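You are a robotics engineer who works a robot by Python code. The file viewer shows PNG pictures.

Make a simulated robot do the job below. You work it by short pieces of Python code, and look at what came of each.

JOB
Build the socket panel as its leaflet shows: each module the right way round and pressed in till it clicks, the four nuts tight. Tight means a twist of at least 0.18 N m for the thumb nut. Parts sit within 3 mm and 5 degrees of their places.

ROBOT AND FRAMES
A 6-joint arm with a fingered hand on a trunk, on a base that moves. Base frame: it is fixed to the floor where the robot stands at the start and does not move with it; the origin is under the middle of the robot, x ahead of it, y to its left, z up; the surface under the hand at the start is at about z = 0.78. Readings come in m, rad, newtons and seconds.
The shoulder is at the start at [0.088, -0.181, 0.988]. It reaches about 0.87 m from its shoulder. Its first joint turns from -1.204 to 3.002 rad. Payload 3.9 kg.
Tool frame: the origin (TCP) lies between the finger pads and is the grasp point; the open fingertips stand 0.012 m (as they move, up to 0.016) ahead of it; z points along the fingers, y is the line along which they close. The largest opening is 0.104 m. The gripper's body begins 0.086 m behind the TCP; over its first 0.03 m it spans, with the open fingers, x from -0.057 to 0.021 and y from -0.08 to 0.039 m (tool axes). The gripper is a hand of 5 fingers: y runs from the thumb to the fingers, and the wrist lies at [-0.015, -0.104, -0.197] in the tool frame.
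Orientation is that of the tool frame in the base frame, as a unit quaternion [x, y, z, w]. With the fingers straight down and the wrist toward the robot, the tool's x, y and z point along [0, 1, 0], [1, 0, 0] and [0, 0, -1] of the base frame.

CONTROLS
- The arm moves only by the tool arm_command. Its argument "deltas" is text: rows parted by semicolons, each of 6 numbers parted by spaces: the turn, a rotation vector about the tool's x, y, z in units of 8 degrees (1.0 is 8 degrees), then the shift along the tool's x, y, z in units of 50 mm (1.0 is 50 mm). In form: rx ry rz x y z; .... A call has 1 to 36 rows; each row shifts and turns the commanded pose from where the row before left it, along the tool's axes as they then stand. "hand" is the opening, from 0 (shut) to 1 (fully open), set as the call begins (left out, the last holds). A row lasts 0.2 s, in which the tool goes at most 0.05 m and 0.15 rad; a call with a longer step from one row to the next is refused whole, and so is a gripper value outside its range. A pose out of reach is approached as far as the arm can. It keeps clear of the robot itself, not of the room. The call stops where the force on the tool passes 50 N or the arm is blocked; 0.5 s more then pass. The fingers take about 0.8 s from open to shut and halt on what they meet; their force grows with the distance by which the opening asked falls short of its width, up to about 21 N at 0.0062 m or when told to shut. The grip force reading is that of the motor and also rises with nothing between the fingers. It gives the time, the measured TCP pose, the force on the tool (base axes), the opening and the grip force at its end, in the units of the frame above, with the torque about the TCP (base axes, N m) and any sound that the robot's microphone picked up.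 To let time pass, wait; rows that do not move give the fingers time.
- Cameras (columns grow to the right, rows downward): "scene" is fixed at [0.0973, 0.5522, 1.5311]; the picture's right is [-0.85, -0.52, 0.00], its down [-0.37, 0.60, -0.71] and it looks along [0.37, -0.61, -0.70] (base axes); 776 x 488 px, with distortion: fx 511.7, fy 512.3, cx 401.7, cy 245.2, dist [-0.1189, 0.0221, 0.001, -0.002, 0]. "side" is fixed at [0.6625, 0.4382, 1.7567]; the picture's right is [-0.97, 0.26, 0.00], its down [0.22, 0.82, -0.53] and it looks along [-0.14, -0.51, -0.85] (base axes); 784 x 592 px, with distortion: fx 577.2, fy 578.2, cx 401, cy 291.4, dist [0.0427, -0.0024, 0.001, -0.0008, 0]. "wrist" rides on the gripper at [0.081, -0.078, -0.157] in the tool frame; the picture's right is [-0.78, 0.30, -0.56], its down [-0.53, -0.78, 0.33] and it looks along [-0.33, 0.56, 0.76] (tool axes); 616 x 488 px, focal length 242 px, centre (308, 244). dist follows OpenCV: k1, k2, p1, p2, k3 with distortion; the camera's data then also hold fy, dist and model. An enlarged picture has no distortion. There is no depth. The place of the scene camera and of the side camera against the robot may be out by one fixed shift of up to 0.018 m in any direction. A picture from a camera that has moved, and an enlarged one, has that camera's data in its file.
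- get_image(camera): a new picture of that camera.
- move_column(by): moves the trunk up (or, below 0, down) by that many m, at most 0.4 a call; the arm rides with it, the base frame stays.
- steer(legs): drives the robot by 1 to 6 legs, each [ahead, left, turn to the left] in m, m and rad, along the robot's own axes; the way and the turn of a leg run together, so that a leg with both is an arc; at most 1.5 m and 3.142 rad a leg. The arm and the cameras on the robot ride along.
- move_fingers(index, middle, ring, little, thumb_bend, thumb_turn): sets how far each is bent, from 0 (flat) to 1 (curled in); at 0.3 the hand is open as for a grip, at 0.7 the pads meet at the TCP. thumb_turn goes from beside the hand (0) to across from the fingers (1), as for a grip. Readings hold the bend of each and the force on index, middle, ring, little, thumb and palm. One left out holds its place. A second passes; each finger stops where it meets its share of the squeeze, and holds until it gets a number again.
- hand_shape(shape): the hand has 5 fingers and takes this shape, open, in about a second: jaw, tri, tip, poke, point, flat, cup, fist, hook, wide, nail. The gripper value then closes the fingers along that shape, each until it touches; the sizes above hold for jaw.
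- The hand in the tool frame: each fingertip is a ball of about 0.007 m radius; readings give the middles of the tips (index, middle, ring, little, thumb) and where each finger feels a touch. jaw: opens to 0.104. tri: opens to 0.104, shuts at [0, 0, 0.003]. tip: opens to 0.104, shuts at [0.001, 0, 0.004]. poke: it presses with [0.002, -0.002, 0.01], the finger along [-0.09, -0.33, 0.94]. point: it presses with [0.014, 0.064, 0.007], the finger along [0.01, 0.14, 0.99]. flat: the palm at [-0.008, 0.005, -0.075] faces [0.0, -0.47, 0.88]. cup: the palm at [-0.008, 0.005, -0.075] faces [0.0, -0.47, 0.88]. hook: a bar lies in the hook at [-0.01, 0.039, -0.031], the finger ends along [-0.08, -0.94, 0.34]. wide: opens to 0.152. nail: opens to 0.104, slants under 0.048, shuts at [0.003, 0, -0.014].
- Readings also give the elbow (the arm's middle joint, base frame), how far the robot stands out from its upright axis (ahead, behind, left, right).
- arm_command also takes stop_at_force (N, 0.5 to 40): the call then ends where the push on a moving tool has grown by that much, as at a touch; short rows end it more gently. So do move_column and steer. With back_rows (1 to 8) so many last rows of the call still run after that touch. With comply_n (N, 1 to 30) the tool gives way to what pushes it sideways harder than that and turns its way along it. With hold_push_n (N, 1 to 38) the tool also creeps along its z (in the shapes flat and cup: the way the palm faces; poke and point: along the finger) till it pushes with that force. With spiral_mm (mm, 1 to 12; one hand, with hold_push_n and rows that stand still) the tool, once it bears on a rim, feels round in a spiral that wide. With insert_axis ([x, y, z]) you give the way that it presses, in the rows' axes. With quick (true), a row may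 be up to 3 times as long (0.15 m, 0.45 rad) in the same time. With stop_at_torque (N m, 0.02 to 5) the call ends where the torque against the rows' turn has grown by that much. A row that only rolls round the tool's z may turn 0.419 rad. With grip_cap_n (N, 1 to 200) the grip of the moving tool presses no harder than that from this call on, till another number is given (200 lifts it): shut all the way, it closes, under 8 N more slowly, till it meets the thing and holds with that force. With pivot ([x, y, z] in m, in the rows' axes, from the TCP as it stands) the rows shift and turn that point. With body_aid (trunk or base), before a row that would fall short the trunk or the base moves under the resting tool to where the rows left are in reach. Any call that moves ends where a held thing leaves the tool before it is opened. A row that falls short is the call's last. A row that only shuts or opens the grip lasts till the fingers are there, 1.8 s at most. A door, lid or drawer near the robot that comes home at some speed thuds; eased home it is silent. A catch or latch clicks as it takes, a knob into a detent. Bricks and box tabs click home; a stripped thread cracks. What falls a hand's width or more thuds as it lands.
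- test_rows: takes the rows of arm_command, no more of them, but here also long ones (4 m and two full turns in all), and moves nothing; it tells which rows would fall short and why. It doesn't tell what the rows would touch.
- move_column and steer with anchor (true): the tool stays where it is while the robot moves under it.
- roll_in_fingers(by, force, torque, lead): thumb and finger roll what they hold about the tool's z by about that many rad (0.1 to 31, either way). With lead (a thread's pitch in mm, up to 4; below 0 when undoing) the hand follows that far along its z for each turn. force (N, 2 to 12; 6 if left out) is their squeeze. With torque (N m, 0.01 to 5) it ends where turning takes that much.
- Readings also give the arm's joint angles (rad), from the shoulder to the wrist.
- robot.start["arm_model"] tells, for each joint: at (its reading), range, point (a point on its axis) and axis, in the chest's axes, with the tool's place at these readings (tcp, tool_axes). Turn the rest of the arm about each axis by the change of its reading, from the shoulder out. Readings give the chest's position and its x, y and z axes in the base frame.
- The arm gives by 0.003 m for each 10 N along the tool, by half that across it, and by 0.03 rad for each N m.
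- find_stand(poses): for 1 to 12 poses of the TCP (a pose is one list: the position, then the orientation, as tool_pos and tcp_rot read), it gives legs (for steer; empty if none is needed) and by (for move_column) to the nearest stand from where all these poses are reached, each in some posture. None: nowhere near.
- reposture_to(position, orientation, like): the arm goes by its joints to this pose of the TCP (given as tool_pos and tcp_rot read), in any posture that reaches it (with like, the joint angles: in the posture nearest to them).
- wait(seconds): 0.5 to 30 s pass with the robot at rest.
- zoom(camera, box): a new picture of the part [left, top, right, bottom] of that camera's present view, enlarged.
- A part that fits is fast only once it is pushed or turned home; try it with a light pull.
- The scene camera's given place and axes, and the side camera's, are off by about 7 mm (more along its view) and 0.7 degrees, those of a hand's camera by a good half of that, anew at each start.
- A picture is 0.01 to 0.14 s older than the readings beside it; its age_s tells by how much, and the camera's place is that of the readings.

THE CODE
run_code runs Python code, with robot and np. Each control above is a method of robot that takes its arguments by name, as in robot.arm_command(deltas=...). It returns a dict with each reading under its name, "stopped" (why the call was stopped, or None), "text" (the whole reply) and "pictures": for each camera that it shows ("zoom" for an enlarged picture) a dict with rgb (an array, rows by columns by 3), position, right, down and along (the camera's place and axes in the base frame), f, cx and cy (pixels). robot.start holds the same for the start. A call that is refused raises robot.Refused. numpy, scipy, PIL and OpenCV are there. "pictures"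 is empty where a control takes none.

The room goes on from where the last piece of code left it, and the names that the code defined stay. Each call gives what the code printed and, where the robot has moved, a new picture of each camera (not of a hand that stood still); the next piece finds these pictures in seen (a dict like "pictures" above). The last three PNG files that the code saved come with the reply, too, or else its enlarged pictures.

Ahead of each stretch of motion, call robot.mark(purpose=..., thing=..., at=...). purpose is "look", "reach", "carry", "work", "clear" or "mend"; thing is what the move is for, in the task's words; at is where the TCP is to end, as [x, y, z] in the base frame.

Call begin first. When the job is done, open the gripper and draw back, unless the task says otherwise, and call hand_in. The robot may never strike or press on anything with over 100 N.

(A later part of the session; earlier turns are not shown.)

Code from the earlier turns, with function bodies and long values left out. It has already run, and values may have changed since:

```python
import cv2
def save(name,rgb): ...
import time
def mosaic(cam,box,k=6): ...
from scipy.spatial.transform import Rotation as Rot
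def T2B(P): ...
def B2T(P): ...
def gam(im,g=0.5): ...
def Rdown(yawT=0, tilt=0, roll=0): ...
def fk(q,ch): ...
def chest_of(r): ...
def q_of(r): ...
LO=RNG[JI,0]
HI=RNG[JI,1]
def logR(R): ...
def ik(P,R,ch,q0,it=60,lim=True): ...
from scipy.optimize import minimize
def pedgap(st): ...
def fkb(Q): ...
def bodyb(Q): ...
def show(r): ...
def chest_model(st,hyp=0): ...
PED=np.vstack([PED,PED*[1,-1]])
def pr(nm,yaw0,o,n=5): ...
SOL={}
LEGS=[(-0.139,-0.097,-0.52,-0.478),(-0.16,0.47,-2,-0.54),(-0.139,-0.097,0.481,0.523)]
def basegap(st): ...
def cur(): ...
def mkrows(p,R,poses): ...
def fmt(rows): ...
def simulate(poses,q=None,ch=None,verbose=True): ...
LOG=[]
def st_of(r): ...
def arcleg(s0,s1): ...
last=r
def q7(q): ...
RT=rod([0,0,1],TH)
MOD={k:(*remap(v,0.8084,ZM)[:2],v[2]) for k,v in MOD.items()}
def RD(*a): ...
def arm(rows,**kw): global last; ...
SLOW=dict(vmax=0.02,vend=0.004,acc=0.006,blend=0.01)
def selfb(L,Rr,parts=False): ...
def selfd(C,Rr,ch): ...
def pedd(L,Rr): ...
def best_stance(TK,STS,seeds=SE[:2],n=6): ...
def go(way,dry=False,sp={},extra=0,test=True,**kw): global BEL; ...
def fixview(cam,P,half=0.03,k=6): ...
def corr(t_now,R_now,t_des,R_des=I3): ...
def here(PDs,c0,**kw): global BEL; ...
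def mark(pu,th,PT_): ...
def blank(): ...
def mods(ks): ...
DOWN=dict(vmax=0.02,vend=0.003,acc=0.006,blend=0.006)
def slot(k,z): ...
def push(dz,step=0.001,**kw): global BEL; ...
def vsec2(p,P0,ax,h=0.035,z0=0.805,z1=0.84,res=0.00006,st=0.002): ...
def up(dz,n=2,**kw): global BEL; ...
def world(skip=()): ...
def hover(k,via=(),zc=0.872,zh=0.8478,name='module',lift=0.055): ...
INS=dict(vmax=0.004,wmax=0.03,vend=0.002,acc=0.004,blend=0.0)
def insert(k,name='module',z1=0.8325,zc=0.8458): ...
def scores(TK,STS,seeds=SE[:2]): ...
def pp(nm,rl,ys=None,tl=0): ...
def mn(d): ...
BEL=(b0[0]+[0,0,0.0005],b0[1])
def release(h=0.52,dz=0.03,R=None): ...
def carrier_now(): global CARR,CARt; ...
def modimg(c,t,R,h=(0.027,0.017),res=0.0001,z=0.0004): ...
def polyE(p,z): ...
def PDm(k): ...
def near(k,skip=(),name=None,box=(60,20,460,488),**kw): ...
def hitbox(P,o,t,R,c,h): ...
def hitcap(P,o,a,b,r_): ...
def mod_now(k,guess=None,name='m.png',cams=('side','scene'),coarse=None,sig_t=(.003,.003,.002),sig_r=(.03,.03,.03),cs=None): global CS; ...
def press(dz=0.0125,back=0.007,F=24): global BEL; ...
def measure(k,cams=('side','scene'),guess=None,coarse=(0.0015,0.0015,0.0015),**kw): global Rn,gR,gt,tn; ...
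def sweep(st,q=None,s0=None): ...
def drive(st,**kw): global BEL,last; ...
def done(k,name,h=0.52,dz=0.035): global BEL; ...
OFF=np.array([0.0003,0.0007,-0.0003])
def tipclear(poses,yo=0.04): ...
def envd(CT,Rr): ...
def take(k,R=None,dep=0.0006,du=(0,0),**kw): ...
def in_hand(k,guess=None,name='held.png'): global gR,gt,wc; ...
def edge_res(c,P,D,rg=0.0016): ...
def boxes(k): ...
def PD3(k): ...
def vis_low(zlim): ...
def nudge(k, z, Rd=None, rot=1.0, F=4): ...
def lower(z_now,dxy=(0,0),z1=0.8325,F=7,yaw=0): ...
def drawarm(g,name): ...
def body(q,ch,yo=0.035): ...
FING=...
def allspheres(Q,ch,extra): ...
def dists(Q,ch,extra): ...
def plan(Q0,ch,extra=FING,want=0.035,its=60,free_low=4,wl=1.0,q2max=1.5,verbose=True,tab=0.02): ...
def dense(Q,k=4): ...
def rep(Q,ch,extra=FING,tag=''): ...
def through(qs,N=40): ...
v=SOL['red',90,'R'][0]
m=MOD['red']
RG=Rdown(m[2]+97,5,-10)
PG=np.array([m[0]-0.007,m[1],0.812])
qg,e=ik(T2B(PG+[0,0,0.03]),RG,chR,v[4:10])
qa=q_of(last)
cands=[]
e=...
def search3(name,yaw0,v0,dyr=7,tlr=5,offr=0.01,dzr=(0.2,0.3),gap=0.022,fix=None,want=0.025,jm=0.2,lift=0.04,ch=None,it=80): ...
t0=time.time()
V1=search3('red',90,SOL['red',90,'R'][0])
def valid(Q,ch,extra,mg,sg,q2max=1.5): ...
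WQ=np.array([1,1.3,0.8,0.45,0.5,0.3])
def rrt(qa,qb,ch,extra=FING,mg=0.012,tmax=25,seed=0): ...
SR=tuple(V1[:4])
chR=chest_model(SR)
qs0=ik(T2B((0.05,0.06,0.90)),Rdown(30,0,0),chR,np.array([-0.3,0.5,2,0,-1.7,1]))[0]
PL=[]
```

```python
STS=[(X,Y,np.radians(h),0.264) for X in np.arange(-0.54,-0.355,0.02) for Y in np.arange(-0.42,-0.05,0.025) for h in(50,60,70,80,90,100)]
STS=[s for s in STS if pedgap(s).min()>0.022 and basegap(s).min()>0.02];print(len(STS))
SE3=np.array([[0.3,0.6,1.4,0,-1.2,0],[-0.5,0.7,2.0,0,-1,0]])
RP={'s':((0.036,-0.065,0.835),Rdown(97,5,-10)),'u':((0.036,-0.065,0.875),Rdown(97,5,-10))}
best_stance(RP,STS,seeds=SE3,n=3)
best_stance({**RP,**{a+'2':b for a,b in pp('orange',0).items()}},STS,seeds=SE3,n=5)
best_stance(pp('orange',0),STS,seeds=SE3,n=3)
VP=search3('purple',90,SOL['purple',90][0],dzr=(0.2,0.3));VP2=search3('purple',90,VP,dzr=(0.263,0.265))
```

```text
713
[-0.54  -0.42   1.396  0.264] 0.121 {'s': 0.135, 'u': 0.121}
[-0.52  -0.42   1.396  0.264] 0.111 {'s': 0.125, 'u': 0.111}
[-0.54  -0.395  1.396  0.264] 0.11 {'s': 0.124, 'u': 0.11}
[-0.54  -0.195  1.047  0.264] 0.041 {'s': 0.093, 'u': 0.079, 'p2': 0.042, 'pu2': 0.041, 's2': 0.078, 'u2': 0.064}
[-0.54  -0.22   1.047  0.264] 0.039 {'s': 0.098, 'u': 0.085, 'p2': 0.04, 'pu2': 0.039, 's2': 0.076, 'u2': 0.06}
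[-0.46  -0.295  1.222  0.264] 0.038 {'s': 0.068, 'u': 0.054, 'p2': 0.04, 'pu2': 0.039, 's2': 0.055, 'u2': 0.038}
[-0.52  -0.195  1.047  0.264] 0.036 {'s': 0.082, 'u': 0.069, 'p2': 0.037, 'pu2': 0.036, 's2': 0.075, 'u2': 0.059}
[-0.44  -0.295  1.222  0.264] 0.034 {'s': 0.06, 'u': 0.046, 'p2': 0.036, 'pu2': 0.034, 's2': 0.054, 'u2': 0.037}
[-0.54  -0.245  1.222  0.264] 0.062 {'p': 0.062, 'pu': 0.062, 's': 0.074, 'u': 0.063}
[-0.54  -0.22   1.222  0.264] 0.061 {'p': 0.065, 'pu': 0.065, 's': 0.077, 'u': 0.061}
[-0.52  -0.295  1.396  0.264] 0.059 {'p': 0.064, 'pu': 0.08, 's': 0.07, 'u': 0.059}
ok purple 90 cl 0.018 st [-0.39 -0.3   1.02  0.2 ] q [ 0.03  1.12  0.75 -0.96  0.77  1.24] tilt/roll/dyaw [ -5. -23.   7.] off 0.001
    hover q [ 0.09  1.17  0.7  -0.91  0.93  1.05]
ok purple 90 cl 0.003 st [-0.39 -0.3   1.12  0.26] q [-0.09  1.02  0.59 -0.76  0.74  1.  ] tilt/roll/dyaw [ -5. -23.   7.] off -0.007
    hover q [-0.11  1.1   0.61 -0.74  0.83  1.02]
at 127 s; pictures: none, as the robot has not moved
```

```python
import inspect
names=['go','arm','mkrows','spline','grip','shape','take','tool_for','slot','hover','corr','nudge','lower','press','push','up','release','done','drive','sweep','repo','mark','here','measure','mod_now','carrier_now','in_hand','held','fk','ik','fkb','ikb','chest_model','chest_of','q_of','clearb','selfb','envd','dists','pedgap','basegap','best_stance','scores','pp','search2','search3','rrt','through','plan','dense','rep','st_of','RD','near','world','mods','place','locate','efit','Z','mosaic','save','overlay','ortho','drawarm']
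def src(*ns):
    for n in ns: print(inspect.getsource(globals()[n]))
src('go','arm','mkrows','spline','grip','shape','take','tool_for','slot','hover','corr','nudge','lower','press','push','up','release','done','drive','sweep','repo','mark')
print(SLOW,DOWN,INS)
```

```text
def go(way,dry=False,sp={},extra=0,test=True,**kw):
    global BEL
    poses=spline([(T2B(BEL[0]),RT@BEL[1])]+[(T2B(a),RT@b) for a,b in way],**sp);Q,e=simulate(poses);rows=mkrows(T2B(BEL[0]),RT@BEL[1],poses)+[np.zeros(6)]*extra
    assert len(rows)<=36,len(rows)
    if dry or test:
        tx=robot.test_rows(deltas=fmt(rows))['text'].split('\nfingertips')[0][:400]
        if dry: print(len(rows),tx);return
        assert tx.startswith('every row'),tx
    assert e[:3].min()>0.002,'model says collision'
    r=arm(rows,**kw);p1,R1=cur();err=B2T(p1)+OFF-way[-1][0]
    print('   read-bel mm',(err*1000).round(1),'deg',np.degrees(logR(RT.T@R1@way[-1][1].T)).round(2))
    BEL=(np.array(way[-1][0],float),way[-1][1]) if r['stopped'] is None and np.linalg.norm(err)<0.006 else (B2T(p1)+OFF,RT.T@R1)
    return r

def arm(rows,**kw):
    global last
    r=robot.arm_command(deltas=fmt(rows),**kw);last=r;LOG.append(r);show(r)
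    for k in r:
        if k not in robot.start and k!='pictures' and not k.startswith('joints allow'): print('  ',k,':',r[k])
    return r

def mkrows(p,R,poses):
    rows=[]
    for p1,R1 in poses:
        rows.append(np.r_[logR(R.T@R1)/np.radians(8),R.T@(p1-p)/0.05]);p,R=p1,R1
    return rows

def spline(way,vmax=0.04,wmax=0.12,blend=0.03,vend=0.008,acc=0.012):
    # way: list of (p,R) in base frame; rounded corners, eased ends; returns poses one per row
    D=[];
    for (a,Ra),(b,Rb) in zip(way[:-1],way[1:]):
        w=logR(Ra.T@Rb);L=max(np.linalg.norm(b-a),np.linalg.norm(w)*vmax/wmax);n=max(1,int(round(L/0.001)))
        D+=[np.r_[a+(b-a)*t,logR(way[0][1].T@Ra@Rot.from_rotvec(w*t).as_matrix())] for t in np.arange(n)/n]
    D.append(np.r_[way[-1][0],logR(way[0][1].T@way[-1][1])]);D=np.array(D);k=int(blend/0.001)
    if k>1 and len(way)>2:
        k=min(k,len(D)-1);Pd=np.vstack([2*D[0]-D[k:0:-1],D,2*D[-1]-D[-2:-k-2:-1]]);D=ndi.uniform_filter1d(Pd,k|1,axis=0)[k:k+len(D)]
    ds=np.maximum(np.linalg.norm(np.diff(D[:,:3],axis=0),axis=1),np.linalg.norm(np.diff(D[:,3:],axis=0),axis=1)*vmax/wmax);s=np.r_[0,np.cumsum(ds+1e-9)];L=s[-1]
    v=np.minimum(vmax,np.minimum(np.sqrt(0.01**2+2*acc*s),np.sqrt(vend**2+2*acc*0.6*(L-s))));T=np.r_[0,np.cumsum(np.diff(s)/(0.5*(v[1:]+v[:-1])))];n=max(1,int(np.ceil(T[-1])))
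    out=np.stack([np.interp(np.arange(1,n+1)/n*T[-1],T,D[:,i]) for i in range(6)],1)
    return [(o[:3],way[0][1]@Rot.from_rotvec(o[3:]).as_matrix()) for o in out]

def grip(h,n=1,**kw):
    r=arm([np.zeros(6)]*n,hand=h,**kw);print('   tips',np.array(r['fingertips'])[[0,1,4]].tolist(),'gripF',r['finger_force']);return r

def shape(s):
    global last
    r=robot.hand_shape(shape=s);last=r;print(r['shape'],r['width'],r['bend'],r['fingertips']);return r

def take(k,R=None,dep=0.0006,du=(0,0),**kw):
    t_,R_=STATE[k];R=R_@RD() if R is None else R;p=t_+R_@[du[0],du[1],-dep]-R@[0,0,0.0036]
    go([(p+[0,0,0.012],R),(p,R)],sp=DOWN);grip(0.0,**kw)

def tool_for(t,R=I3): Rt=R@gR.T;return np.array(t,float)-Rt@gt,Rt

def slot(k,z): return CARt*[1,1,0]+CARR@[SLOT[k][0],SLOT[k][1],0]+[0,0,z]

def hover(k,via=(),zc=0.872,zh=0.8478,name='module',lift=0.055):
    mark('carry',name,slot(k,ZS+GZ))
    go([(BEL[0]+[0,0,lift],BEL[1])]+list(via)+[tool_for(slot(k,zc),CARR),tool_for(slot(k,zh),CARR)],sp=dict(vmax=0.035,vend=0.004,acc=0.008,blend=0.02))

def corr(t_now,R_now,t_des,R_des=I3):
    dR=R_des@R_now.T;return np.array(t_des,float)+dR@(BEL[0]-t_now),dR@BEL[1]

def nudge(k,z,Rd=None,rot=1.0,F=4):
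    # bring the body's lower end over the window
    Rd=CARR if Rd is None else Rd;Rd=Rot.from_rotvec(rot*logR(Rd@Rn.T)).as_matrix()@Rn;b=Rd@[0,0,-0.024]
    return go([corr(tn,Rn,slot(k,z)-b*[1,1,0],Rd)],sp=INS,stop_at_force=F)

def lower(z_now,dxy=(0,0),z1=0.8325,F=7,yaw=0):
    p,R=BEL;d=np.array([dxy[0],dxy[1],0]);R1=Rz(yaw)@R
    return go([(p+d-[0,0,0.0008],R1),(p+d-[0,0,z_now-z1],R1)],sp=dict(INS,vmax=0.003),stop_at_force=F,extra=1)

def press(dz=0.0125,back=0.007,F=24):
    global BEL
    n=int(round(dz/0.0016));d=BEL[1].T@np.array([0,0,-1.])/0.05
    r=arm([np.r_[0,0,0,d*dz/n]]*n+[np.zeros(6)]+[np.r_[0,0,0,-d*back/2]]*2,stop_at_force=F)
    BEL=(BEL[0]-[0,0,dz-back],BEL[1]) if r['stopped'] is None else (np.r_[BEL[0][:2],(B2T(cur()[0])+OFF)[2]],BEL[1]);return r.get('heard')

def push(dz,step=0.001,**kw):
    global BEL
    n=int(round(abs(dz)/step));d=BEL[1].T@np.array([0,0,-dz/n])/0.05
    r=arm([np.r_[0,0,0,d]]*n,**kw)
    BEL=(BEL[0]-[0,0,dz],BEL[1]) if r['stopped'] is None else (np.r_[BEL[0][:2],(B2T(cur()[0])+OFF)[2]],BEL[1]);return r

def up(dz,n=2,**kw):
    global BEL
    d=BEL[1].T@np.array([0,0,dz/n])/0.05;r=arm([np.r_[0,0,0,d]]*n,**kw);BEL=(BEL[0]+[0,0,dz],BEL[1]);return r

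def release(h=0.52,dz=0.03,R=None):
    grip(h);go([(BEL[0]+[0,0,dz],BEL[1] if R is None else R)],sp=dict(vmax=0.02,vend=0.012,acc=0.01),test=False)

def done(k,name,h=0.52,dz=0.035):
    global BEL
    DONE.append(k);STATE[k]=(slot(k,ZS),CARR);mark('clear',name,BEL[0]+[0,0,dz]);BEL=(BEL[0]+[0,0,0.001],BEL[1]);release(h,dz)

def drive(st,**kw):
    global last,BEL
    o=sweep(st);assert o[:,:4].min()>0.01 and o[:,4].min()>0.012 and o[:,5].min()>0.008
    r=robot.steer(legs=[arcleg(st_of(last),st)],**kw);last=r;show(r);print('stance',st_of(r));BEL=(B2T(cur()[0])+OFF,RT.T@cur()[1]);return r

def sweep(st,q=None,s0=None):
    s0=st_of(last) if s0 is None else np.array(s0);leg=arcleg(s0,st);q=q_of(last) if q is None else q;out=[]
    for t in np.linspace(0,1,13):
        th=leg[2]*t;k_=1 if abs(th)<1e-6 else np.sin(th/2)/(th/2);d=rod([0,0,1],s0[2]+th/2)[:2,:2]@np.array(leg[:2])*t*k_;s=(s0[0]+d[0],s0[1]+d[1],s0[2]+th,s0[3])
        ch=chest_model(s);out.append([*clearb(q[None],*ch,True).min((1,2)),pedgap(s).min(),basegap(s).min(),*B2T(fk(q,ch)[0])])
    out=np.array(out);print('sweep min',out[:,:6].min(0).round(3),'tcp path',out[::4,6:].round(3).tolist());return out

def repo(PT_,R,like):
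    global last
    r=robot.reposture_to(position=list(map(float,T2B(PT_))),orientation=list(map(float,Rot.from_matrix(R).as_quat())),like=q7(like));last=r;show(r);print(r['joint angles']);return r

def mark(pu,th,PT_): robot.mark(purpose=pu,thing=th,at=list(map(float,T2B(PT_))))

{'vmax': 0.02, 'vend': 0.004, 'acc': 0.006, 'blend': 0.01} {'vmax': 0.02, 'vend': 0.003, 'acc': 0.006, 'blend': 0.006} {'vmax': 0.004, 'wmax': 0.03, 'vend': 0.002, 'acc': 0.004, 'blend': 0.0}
at 127 s; pictures: none, as the robot has not moved
```

```python
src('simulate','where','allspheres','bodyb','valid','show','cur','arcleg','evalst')
for c in ('scene','side'):
    p=robot.get_image(camera=c)['pictures'][c];save(c+'_now.png',cv2.resize(gam(p['rgb'],0.8),None,fx=1.6,fy=1.6,interpolation=cv2.INTER_CUBIC))
```

```text
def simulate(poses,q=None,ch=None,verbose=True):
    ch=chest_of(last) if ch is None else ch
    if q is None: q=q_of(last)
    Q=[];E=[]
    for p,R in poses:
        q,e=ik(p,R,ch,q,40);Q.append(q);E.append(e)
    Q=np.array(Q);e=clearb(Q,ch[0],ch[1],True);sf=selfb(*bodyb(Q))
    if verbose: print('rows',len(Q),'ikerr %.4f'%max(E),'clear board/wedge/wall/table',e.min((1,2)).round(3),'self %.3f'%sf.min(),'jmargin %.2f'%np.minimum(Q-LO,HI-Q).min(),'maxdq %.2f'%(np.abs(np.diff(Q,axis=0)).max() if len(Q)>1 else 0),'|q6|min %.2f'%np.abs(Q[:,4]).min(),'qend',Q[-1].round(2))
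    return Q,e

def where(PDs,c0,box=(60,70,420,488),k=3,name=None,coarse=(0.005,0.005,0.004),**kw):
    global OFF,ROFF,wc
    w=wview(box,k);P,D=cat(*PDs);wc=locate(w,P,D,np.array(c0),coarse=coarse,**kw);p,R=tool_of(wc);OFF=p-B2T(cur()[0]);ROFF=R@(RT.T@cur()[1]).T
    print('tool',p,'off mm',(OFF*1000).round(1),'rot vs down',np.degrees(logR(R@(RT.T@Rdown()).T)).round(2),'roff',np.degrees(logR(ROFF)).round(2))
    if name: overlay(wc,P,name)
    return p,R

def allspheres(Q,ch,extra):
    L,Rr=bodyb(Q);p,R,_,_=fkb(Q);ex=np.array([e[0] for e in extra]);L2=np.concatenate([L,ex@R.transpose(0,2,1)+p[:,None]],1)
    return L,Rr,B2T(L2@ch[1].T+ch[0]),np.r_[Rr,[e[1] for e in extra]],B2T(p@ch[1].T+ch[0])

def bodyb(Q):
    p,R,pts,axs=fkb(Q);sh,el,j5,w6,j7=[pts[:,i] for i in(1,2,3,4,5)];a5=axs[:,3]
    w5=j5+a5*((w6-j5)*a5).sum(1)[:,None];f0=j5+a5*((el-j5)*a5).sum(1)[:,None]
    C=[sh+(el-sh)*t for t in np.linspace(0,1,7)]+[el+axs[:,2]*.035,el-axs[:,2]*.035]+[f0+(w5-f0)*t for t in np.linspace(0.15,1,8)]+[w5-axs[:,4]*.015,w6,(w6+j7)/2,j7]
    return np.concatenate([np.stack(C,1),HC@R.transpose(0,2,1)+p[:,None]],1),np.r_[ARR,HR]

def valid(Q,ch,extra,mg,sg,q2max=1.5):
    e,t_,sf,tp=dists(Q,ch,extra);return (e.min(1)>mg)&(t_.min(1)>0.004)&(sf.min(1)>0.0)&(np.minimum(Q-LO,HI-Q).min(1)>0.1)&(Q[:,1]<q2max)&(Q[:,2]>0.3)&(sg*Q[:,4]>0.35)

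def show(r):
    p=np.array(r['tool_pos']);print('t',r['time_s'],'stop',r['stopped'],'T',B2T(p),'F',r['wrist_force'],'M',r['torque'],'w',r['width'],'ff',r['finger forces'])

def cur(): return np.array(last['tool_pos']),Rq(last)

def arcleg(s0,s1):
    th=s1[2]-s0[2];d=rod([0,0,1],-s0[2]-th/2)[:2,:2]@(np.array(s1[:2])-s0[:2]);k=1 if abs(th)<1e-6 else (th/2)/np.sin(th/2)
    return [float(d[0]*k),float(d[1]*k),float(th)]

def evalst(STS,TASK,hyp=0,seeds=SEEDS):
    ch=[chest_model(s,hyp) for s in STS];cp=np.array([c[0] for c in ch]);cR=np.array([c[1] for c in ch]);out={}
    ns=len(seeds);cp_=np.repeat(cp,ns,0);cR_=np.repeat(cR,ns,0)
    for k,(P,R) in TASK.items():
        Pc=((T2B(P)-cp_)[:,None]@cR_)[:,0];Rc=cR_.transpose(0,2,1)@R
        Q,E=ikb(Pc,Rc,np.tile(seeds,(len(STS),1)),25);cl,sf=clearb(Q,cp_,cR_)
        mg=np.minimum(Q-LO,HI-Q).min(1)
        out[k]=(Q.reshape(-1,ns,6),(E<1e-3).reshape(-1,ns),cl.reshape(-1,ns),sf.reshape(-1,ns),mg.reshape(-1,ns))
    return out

at 127 s; pictures: scene_now.png, side_now.png
```

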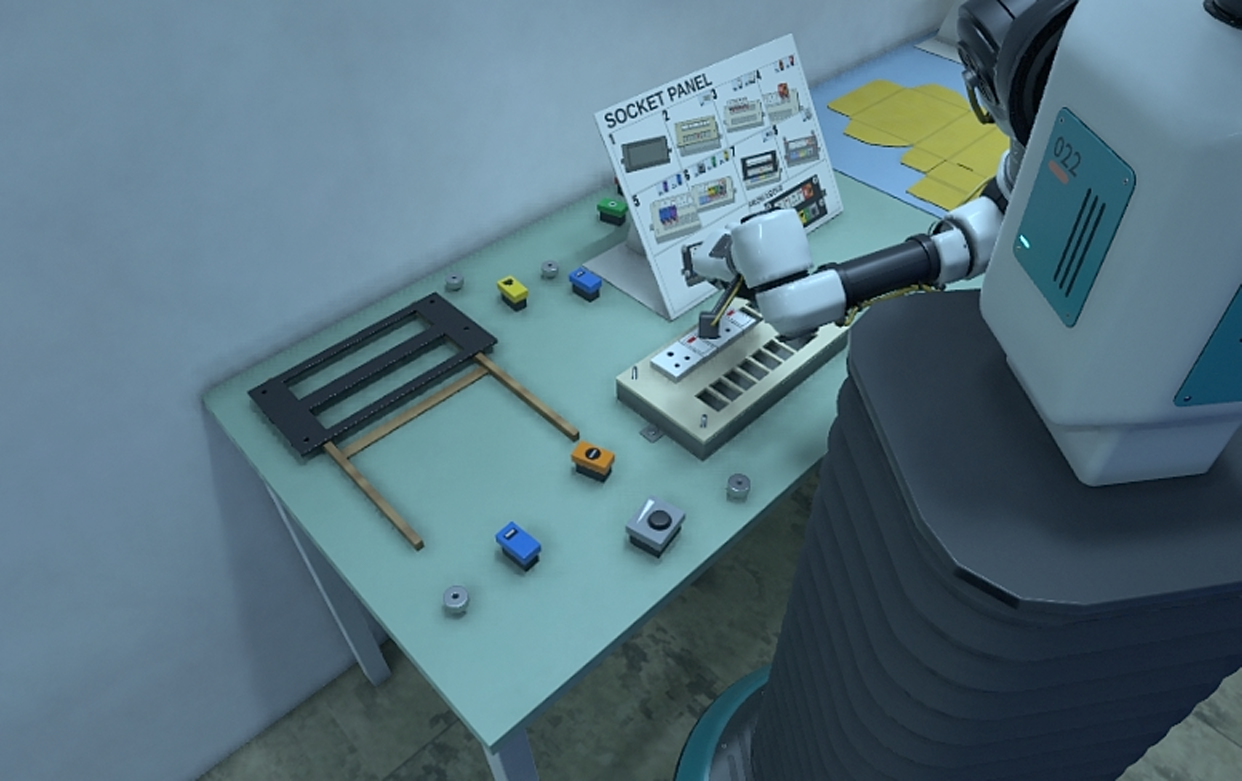

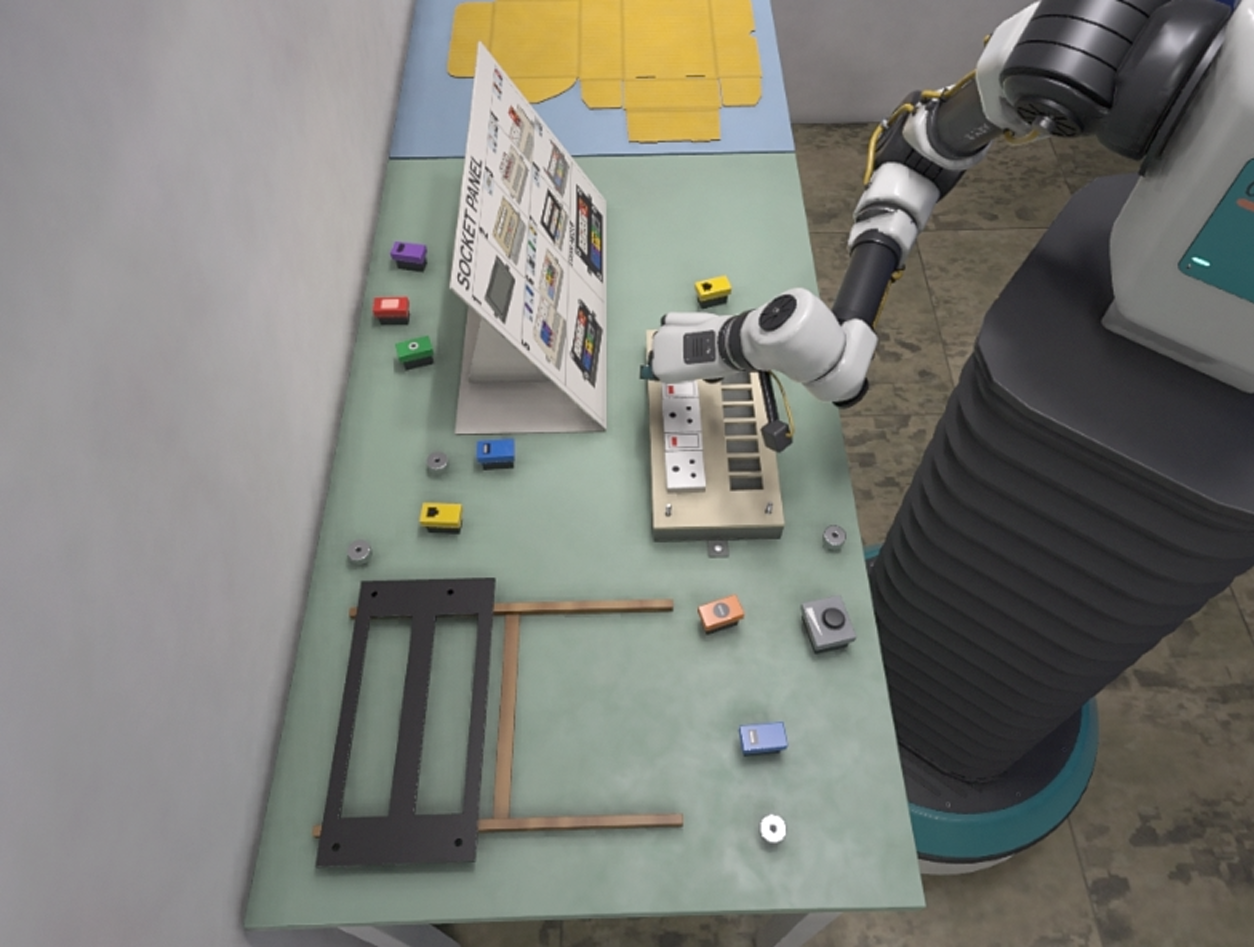

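```python
ch=chest_of(last);p,R,_,_=fk(qs0,ch);print(B2T(p),np.degrees(logR(RT.T@R@RD().T)))
p0_,R0_,_,_=fk(q_of(last),ch);print('model-bel',B2T(p0_)-BEL[0])
sweep((*SR[:3],0.298),q=qs0)
print(arcleg(st_of(last),SR))
for i in range(len(PL)):
    rep(PL[i],chest_model(SR))
Q=PL[0];c_=chest_model(SR)
for q in Q[::3]:
    p,R,_,_=fk(q,c_);print(q.round(2),B2T(p).round(3),(RT.T@R)[:,2].round(2),(RT.T@R)[:,1].round(2))
```

```text
[0.1101 0.219  0.9496] [ 1.7189 -1.1769  2.4761]
model-bel [-0.0017  0.      0.0039]
sweep min [0.125 0.177 0.308 0.117 0.022 0.022] tcp path [[0.111, 0.222, 0.948], [0.083, 0.173, 0.948], [0.062, 0.119, 0.948], [0.051, 0.063, 0.948]]
[-0.3382615531758828, -0.20403080783541297, 0.48069868024565865]
 env 0.016 at 0.99 sph 18 table 0.012 self 0.050 jm 0.32 q2max 1.44 q4min 0.90 |q6|min 0.86 len 0.57
 env 0.016 at 0.99 sph 18 table 0.012 self 0.050 jm 0.32 q2max 1.44 q4min 0.90 |q6|min 0.86 len 0.57
 env 0.016 at 0.99 sph 18 table 0.012 self 0.050 jm 0.32 q2max 1.44 q4min 0.90 |q6|min 0.86 len 0.57
[ 0.03  0.21  2.09 -0.29 -1.66  0.82] [0.05 0.06 0.9 ] [-0. -0. -1.] [ 0.87  0.5  -0.  ]
[ 0.11  0.37  1.98 -0.12 -1.68  0.59] [0.097 0.064 0.904] [ 0.08 -0.17 -0.98] [ 0.74  0.67 -0.06]
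[ 0.2   0.5   1.86  0.06 -1.69  0.37] [0.144 0.067 0.909] [ 0.14 -0.31 -0.94] [ 0.6   0.78 -0.17]
[ 0.29  0.62  1.71  0.26 -1.68  0.15] [0.191 0.067 0.916] [ 0.16 -0.4  -0.9 ] [ 0.45  0.84 -0.29]
[ 0.37  0.72  1.55  0.45 -1.64 -0.08] [0.236 0.065 0.924] [ 0.17 -0.43 -0.89] [ 0.29  0.88 -0.38]
[ 0.45  0.82  1.38  0.65 -1.59 -0.3 ] [0.279 0.056 0.933] [ 0.15 -0.42 -0.89] [ 0.14  0.9  -0.4 ]
[ 0.51  0.92  1.22  0.85 -1.52 -0.53] [0.318 0.041 0.941] [ 0.13 -0.36 -0.92] [-0.    0.93 -0.37]
[ 0.48  1.03  1.13  1.06 -1.46 -0.79] [0.347 0.013 0.945] [ 0.17 -0.29 -0.94] [-0.17  0.93 -0.32]
[ 0.37  1.13  1.12  1.25 -1.42 -1.08] [ 0.366 -0.022  0.942] [ 0.27 -0.24 -0.93] [-0.38  0.87 -0.33]
[ 0.21  1.24  1.13  1.42 -1.36 -1.39] [ 0.379 -0.058  0.935] [ 0.37 -0.17 -0.91] [-0.58  0.73 -0.37]
[ 0.02  1.33  1.13  1.57 -1.27 -1.66] [ 0.39  -0.091  0.918] [ 0.46 -0.1  -0.88] [-0.71  0.56 -0.43]
[-0.19  1.39  1.13  1.73 -1.12 -1.85] [ 0.397 -0.122  0.891] [ 0.5  -0.05 -0.86] [-0.75  0.47 -0.46]
[-0.37  1.43  1.08  1.92 -0.95 -1.86] [ 0.402 -0.154  0.863] [ 0.49 -0.07 -0.87] [-0.69  0.58 -0.43]
[-0.47  1.43  0.9   2.23 -0.86 -1.57] [ 0.408 -0.199  0.852] [ 0.25 -0.19 -0.95] [-0.29  0.92 -0.26]
at 127 s; pictures: none, as the robot has not moved
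```

```python
def qposes(Q,ch,vmax=0.04,wmax=0.12,qmax=0.16,vend=0.008,v0=0.01,acc=0.012,end=None,tail=()):
    # joint path -> one pose per row (table frame); blends from BEL at the start, and to `end` at the finish
    Qd=dense(Q,8);p,R,_,_=fkb(Qd);p=B2T(p@ch[1].T+ch[0]);R=RT.T@ch[1]@R
    s=np.r_[0,np.cumsum(np.linalg.norm(np.diff(p,axis=0),axis=1)+1e-9)];u=s/s[-1]
    w0=np.clip(1-u/0.5,0,1)[:,None];d0=BEL[0]-p[0];r0=logR(BEL[1]@R[0].T);dp=w0*d0;dr=w0*r0
    if end is not None:
        w1=np.clip((u-0.5)/0.5,0,1)[:,None];dp=dp+w1*(end[0]-p[-1]);dr=dr+w1*logR(end[1]@R[-1].T)
    p=p+dp;R=Rot.from_rotvec(dr).as_matrix()@R;dq=np.abs(np.diff(Qd,axis=0)).max(1)
    da=np.linalg.norm(Rot.from_matrix(R[1:]@R[:-1].transpose(0,2,1)).as_rotvec(),axis=1)
    ds=np.maximum.reduce([np.linalg.norm(np.diff(p,axis=0),axis=1),da*vmax/wmax,dq*vmax/qmax]);s=np.r_[0,np.cumsum(ds+1e-9)];L=s[-1]
    v=np.minimum(vmax,np.minimum(np.sqrt(v0**2+2*acc*s),np.sqrt(vend**2+2*acc*0.6*(L-s))));T=np.r_[0,np.cumsum(np.diff(s)/(0.5*(v[1:]+v[:-1])))];n=max(1,int(np.ceil(T[-1])))
    x=np.interp(np.arange(1,n+1)/n*T[-1],T,np.arange(len(T)));out=[]
    for xi in x:
        i=min(int(xi),len(p)-2);f=xi-i;out.append((p[i]+(p[i+1]-p[i])*f,R[i]@Rot.from_rotvec(f*logR(R[i].T@R[i+1])).as_matrix()))
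    return out
def runposes(PT,dry=False,extra=0,ex=None,**kw):
    global BEL
    poses=[(T2B(a),RT@b) for a,b in PT];Q,e=simulate(poses);rep(np.vstack([q_of(last)[None],Q]),chest_of(last),FING if ex is None else ex);rows=mkrows(T2B(BEL[0]),RT@BEL[1],poses)+[np.zeros(6)]*extra
    assert len(rows)<=36,len(rows)
    tx=robot.test_rows(deltas=fmt(rows))['text'].split('\nfingertips')[0][:400]
    if dry: print(len(rows),tx);return Q
    assert tx.startswith('every row'),tx
    assert e[:3].min()>0.002,'model says collision'
    r=arm(rows,**kw);p1,R1=cur();err=B2T(p1)+OFF-PT[-1][0]
    print('   read-bel mm',(err*1000).round(1),'deg',np.degrees(logR(RT.T@R1@PT[-1][1].T)).round(2),'q',q_of(r).round(2))
    BEL=(np.array(PT[-1][0],float),PT[-1][1]) if r['stopped'] is None and np.linalg.norm(err)<0.006 else (B2T(p1)+OFF,RT.T@R1)
    return r
def column(by,**kw):
    global last,BEL
    r=robot.move_column(by=by,**kw);last=r;show(r);BEL=(B2T(cur()[0])+OFF,RT.T@cur()[1]);print('stance',st_of(r),'q',q_of(r).round(2));return r
ch=chest_of(last);p,R,_,_=fk(qs0,ch)
mark('reach','red module',np.array([*MOD['red'][:2],0.806]))
go([(BEL[0]+[-0.005,0.02,0.04],BEL[1]),(B2T(p),RT.T@R)],hand=0.48,sp=dict(vend=0.015))
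drive((*SR[:3],0.298))
column(SR[3]-st_of(last)[3])
cm=chest_model(st_of(last));ct=chest_of(last);print(ct[0]-cm[0],np.degrees(logR(ct[1]@cm[1].T)),last['trunk travel left (down, up)'])
```

```text
rows 10 ikerr 0.0000 clear board/wedge/wall/table [0.101 0.138 0.309 0.114] self 0.050 jmargin 0.22 maxdq 0.10 |q6|min 1.66 qend [ 0.03  0.21  2.09 -0.29 -1.66  0.82]
t 129.8 stop None T [0.1139 0.2174 0.9507] F [0.1, 0.5, 0.6] M [-0.02, 0.01, -0.02] w 0.0489 ff [0.0, 0.0, 0.0, 0.0, 0.1, 0.0]
   read-bel mm [ 3.8 -1.3  0.1] deg [-0.12  0.06 -0.07]
sweep min [0.125 0.177 0.307 0.117 0.022 0.022] tcp path [[0.113, 0.221, 0.952], [0.084, 0.171, 0.952], [0.064, 0.118, 0.952], [0.052, 0.062, 0.952]]
t 137.1 stop stopped in leg 1: the robot was blocked (the scanner: something stands in the base's way); the commanded pose is now the measured one T [0.0618 0.068  0.9502] F [0.4, -0.4, -0.1] M [0.01, 0.03, 0.02] w 0.0489 ff [0.0, 0.0, 0.0, 0.1, 0.0, 0.0]
stance [-0.365  -0.2523  1.3669  0.298 ]
t 138.1 stop the arm was blocked (trunk on something outside, right, 0.78 m up); the commanded pose is now the measured one T [0.0609 0.0674 0.9415] F [0.6, 0.4, -0.2] M [-0.01, -0.03, -0.02] w 0.0489 ff [0.0, 0.0, 0.1, 0.0, 0.0, 0.0]
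stance [-0.3651 -0.2524  1.3669  0.292 ] q [ 0.03  0.22  2.09 -0.28 -1.66  0.83]
[-0.0026 -0.0046  0.0008] [ 0.3125 -0.0562 -0.2625] [-0.407, 0.05]
at 138 s; pictures: scene, wrist, side
```

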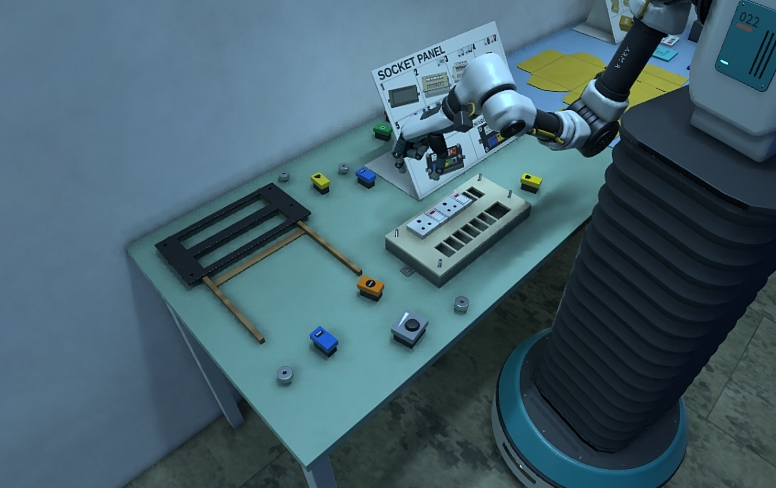

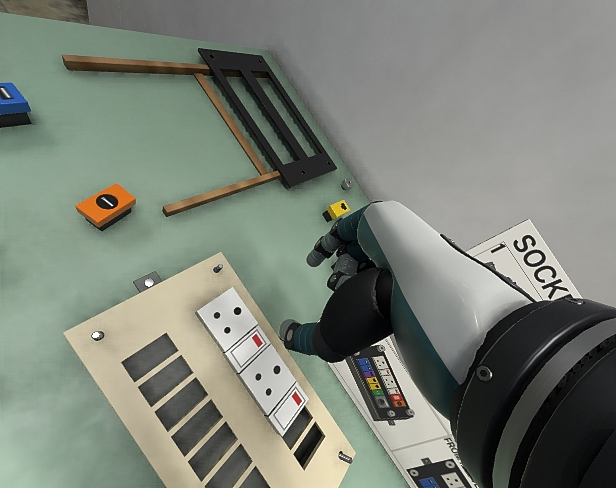

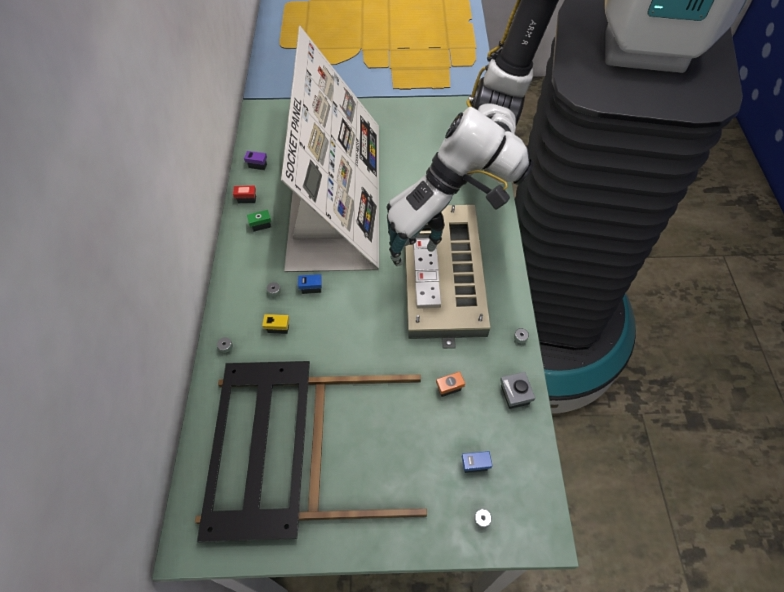

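```python
print(last['text']);print(PED,LEGS);print(pedgap(st_of(last)),basegap(st_of(last)))
a=mosaic('side',[470,60,700,420],3);save('a.png',gam(a['rgb'],0.6))
b=mosaic('scene',[470,100,776,488],3);save('b.png',gam(b['rgb'],0.5))
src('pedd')
```

```text
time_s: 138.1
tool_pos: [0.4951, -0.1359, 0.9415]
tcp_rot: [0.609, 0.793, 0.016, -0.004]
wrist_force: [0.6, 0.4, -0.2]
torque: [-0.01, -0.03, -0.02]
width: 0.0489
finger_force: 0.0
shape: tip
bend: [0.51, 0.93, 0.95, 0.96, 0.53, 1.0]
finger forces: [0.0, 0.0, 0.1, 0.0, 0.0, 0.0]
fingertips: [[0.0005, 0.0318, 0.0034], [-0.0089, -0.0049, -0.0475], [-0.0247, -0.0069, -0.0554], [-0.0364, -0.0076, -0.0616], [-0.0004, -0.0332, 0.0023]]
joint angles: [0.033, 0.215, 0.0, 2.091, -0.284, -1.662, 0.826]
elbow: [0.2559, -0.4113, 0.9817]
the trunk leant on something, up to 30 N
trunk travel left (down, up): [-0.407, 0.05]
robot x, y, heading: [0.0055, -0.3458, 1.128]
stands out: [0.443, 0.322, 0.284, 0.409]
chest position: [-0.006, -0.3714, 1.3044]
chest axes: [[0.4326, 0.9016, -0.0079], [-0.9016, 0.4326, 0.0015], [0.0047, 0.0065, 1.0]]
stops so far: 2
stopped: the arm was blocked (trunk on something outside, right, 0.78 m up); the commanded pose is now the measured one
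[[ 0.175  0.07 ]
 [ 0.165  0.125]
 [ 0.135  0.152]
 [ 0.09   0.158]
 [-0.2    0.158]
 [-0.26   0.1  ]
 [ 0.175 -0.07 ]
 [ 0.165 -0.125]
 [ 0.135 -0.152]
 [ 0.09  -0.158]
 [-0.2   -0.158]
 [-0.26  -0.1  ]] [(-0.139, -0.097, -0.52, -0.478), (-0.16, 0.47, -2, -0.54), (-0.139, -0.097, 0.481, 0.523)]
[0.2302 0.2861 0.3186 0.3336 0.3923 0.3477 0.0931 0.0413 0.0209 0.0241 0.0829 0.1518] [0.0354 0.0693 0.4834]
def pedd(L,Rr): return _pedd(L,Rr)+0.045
at 138 s; pictures: a.png, b.png
```

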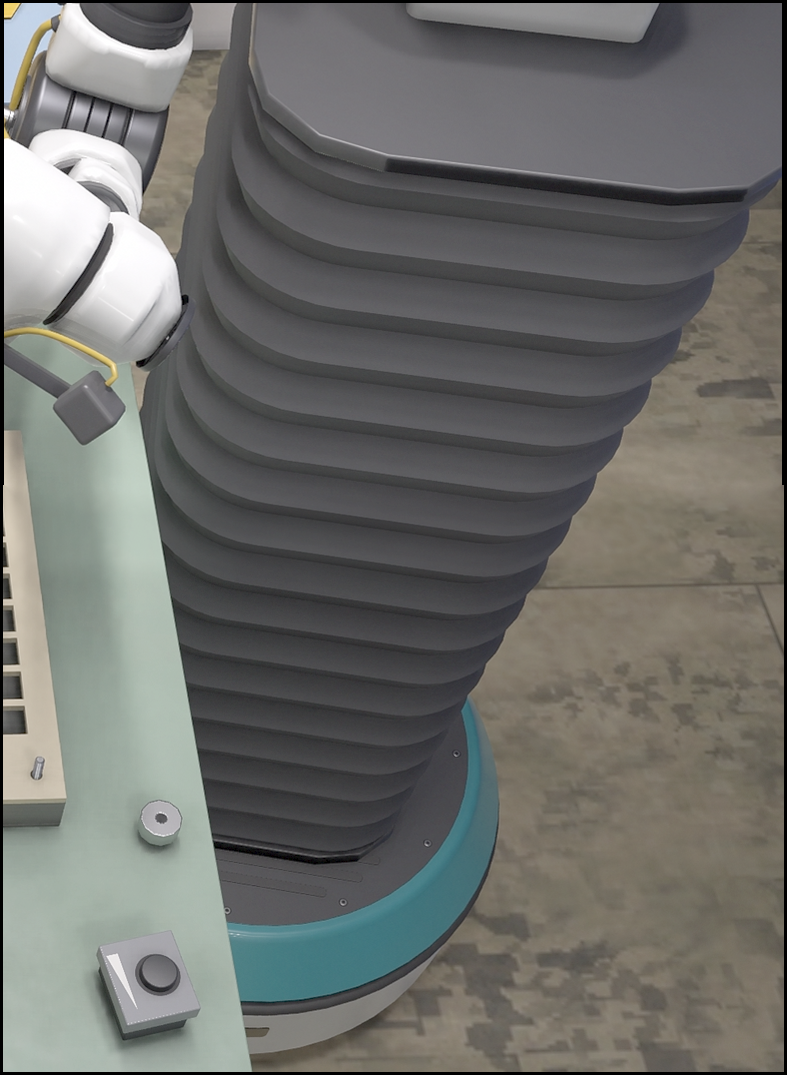

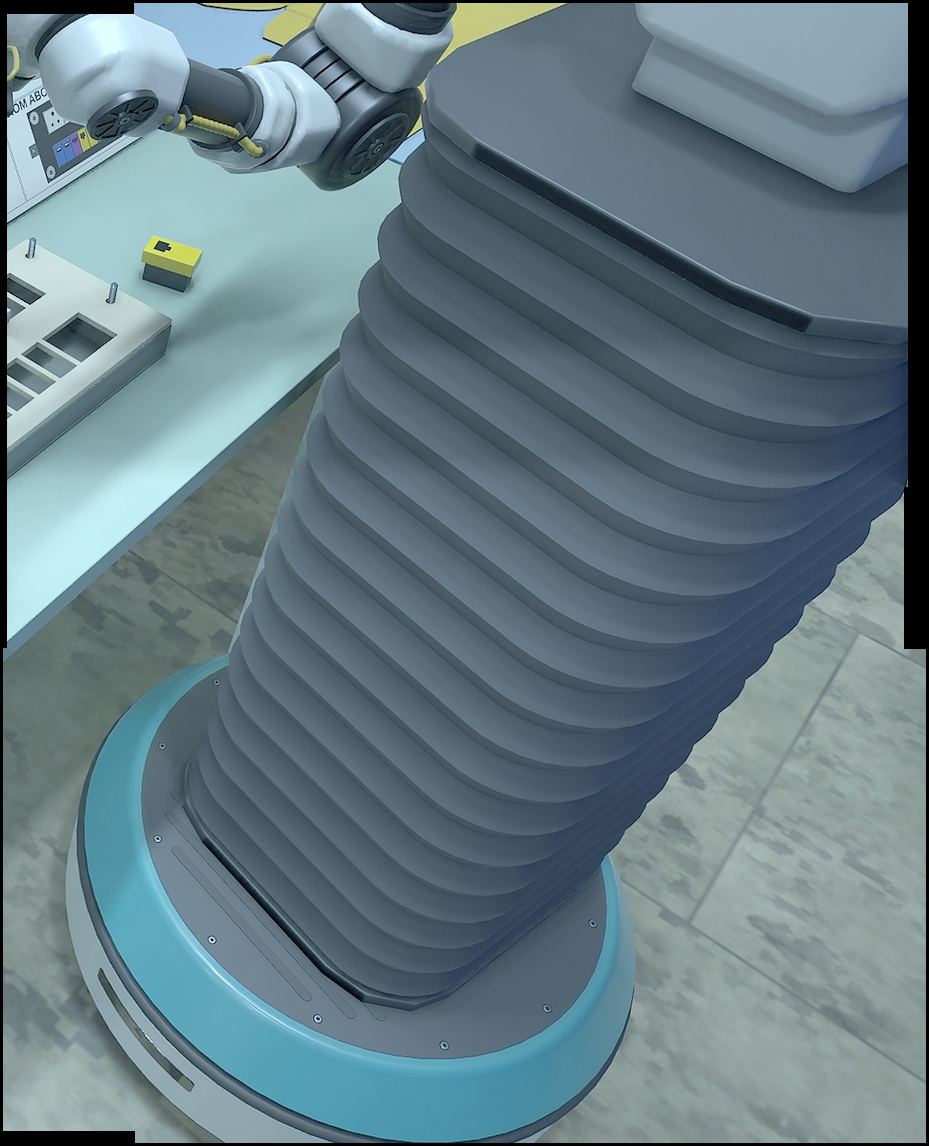

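```python
mark('mend','robot clear of the table edge',BEL[0]+[-0.03,0.006,0])
r=robot.steer(legs=[[0.0,0.03,0.0]]);last=r;show(r);BEL=(B2T(cur()[0])+OFF,RT.T@cur()[1]);print(r['text']);print(st_of(r))
print(robot.start['text'][:1500])
seen_=set()
for r_ in LOG:
    if 'stands out' in r_:
        key=(tuple(np.round(st_of(r_),2)),)
        if key not in seen_: seen_.add(key);print(st_of(r_).round(4),r_['stands out'],r_['chest position'],r_['chest axes'][2],r_['trunk travel left (down, up)'])
```

```text
t 139.6 stop None T [0.0312 0.0745 0.9415] F [-0.2, 0.3, -0.1] M [0.0, -0.03, -0.03] w 0.0489 ff [0.0, 0.1, 0.0, 0.0, 0.0, 0.0]
time_s: 139.6
tool_pos: [0.4679, -0.122, 0.9415]
tcp_rot: [0.609, 0.793, 0.016, -0.004]
wrist_force: [-0.2, 0.3, -0.1]
torque: [0.0, -0.03, -0.03]
width: 0.0489
finger_force: 0.1
shape: tip
bend: [0.51, 0.93, 0.95, 0.96, 0.53, 1.0]
finger forces: [0.0, 0.1, 0.0, 0.0, 0.0, 0.0]
fingertips: [[0.0005, 0.0318, 0.0034], [-0.0089, -0.0049, -0.0475], [-0.0247, -0.0069, -0.0554], [-0.0364, -0.0076, -0.0616], [-0.0004, -0.0332, 0.0023]]
joint angles: [0.035, 0.213, 0.0, 2.091, -0.286, -1.662, 0.824]
elbow: [0.2258, -0.3929, 0.9808]
the trunk leant on something, up to 8 N
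trunk travel left (down, up): [-0.406, 0.051]
robot x, y, heading: [-0.0182, -0.3299, 1.119]
stands out: [0.444, 0.322, 0.284, 0.409]
chest position: [-0.0317, -0.3584, 1.3029]
chest axes: [[0.4311, 0.9023, -0.0081], [-0.9023, 0.4312, 0.0018], [0.0051, 0.0065, 1.0]]
stops so far: 2
[-0.3919 -0.2425  1.3579  0.291 ]
time_s: 0.0
tool_pos: [0.2809, -0.3586, 1.0894]
tcp_rot: [0.707, 0.707, 0.0, -0.001]
wrist_force: [0.2, 0.4, -0.2]
torque: [-0.01, 0.01, -0.03]
width: 0.1036
finger_force: 0.2
shape: jaw
bend: [0.3, 0.3, 0.3, 0.3, 0.3, 0.97]
finger forces: [0.0, 0.0, 0.1, 0.0, 0.0, 0.0]
fingertips: [[0.0063, 0.0577, 0.0026], [-0.0106, 0.059, 0.0036], [-0.0273, 0.0592, 0.0], [-0.0432, 0.057, -0.0196], [-0.0006, -0.0592, 0.0016]]
joint angles: [1.445, 2.009, 0.0, 2.292, 2.21, -1.682, 0.644]
elbow: [-0.0276, -0.4824, 1.0755]
trunk travel left (down, up): [-0.115, 0.343]
robot x, y, heading: [-0.0043, -0.0028, 0.003]
stands out: [0.356, 0.284, 0.284, 0.565]
chest position: [0.0514, -0.0036, 0.9989]
chest axes: [[0.9537, 0.0011, -0.3008], [0.0, 1.0, 0.0036], [0.3008, -0.0034, 0.9537]]
[-0.3604 -0.1613  1.5589  0.299 ] [0.535, 0.318, 0.284, 0.54] [0.0292, -0.2826, 1.3106] [0.0045, 0.0064, 1.0] [-0.414, 0.044]
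[-0.3868 -0.1769  1.5659  0.298 ] [0.284, 0.316, 0.284, 0.43] [-0.003, -0.2966, 1.3118] [0.0035, 0.0042, 1.0] [-0.413, 0.044]
[-0.4116 -0.0916  1.4919  0.298 ] [0.623, 0.317, 0.284, 0.308] [-0.0077, -0.2027, 1.3099] [0.004, 0.0068, 1.0] [-0.413, 0.044]
[-0.4106  0.1178  0.9069  0.298 ] [0.446, 0.304, 0.284, 0.745] [0.0295, 0.0036, 1.3108] [0.0077, 0.0009, 1.0] [-0.413, 0.044]
at 140 s; pictures: scene, wrist, side
```

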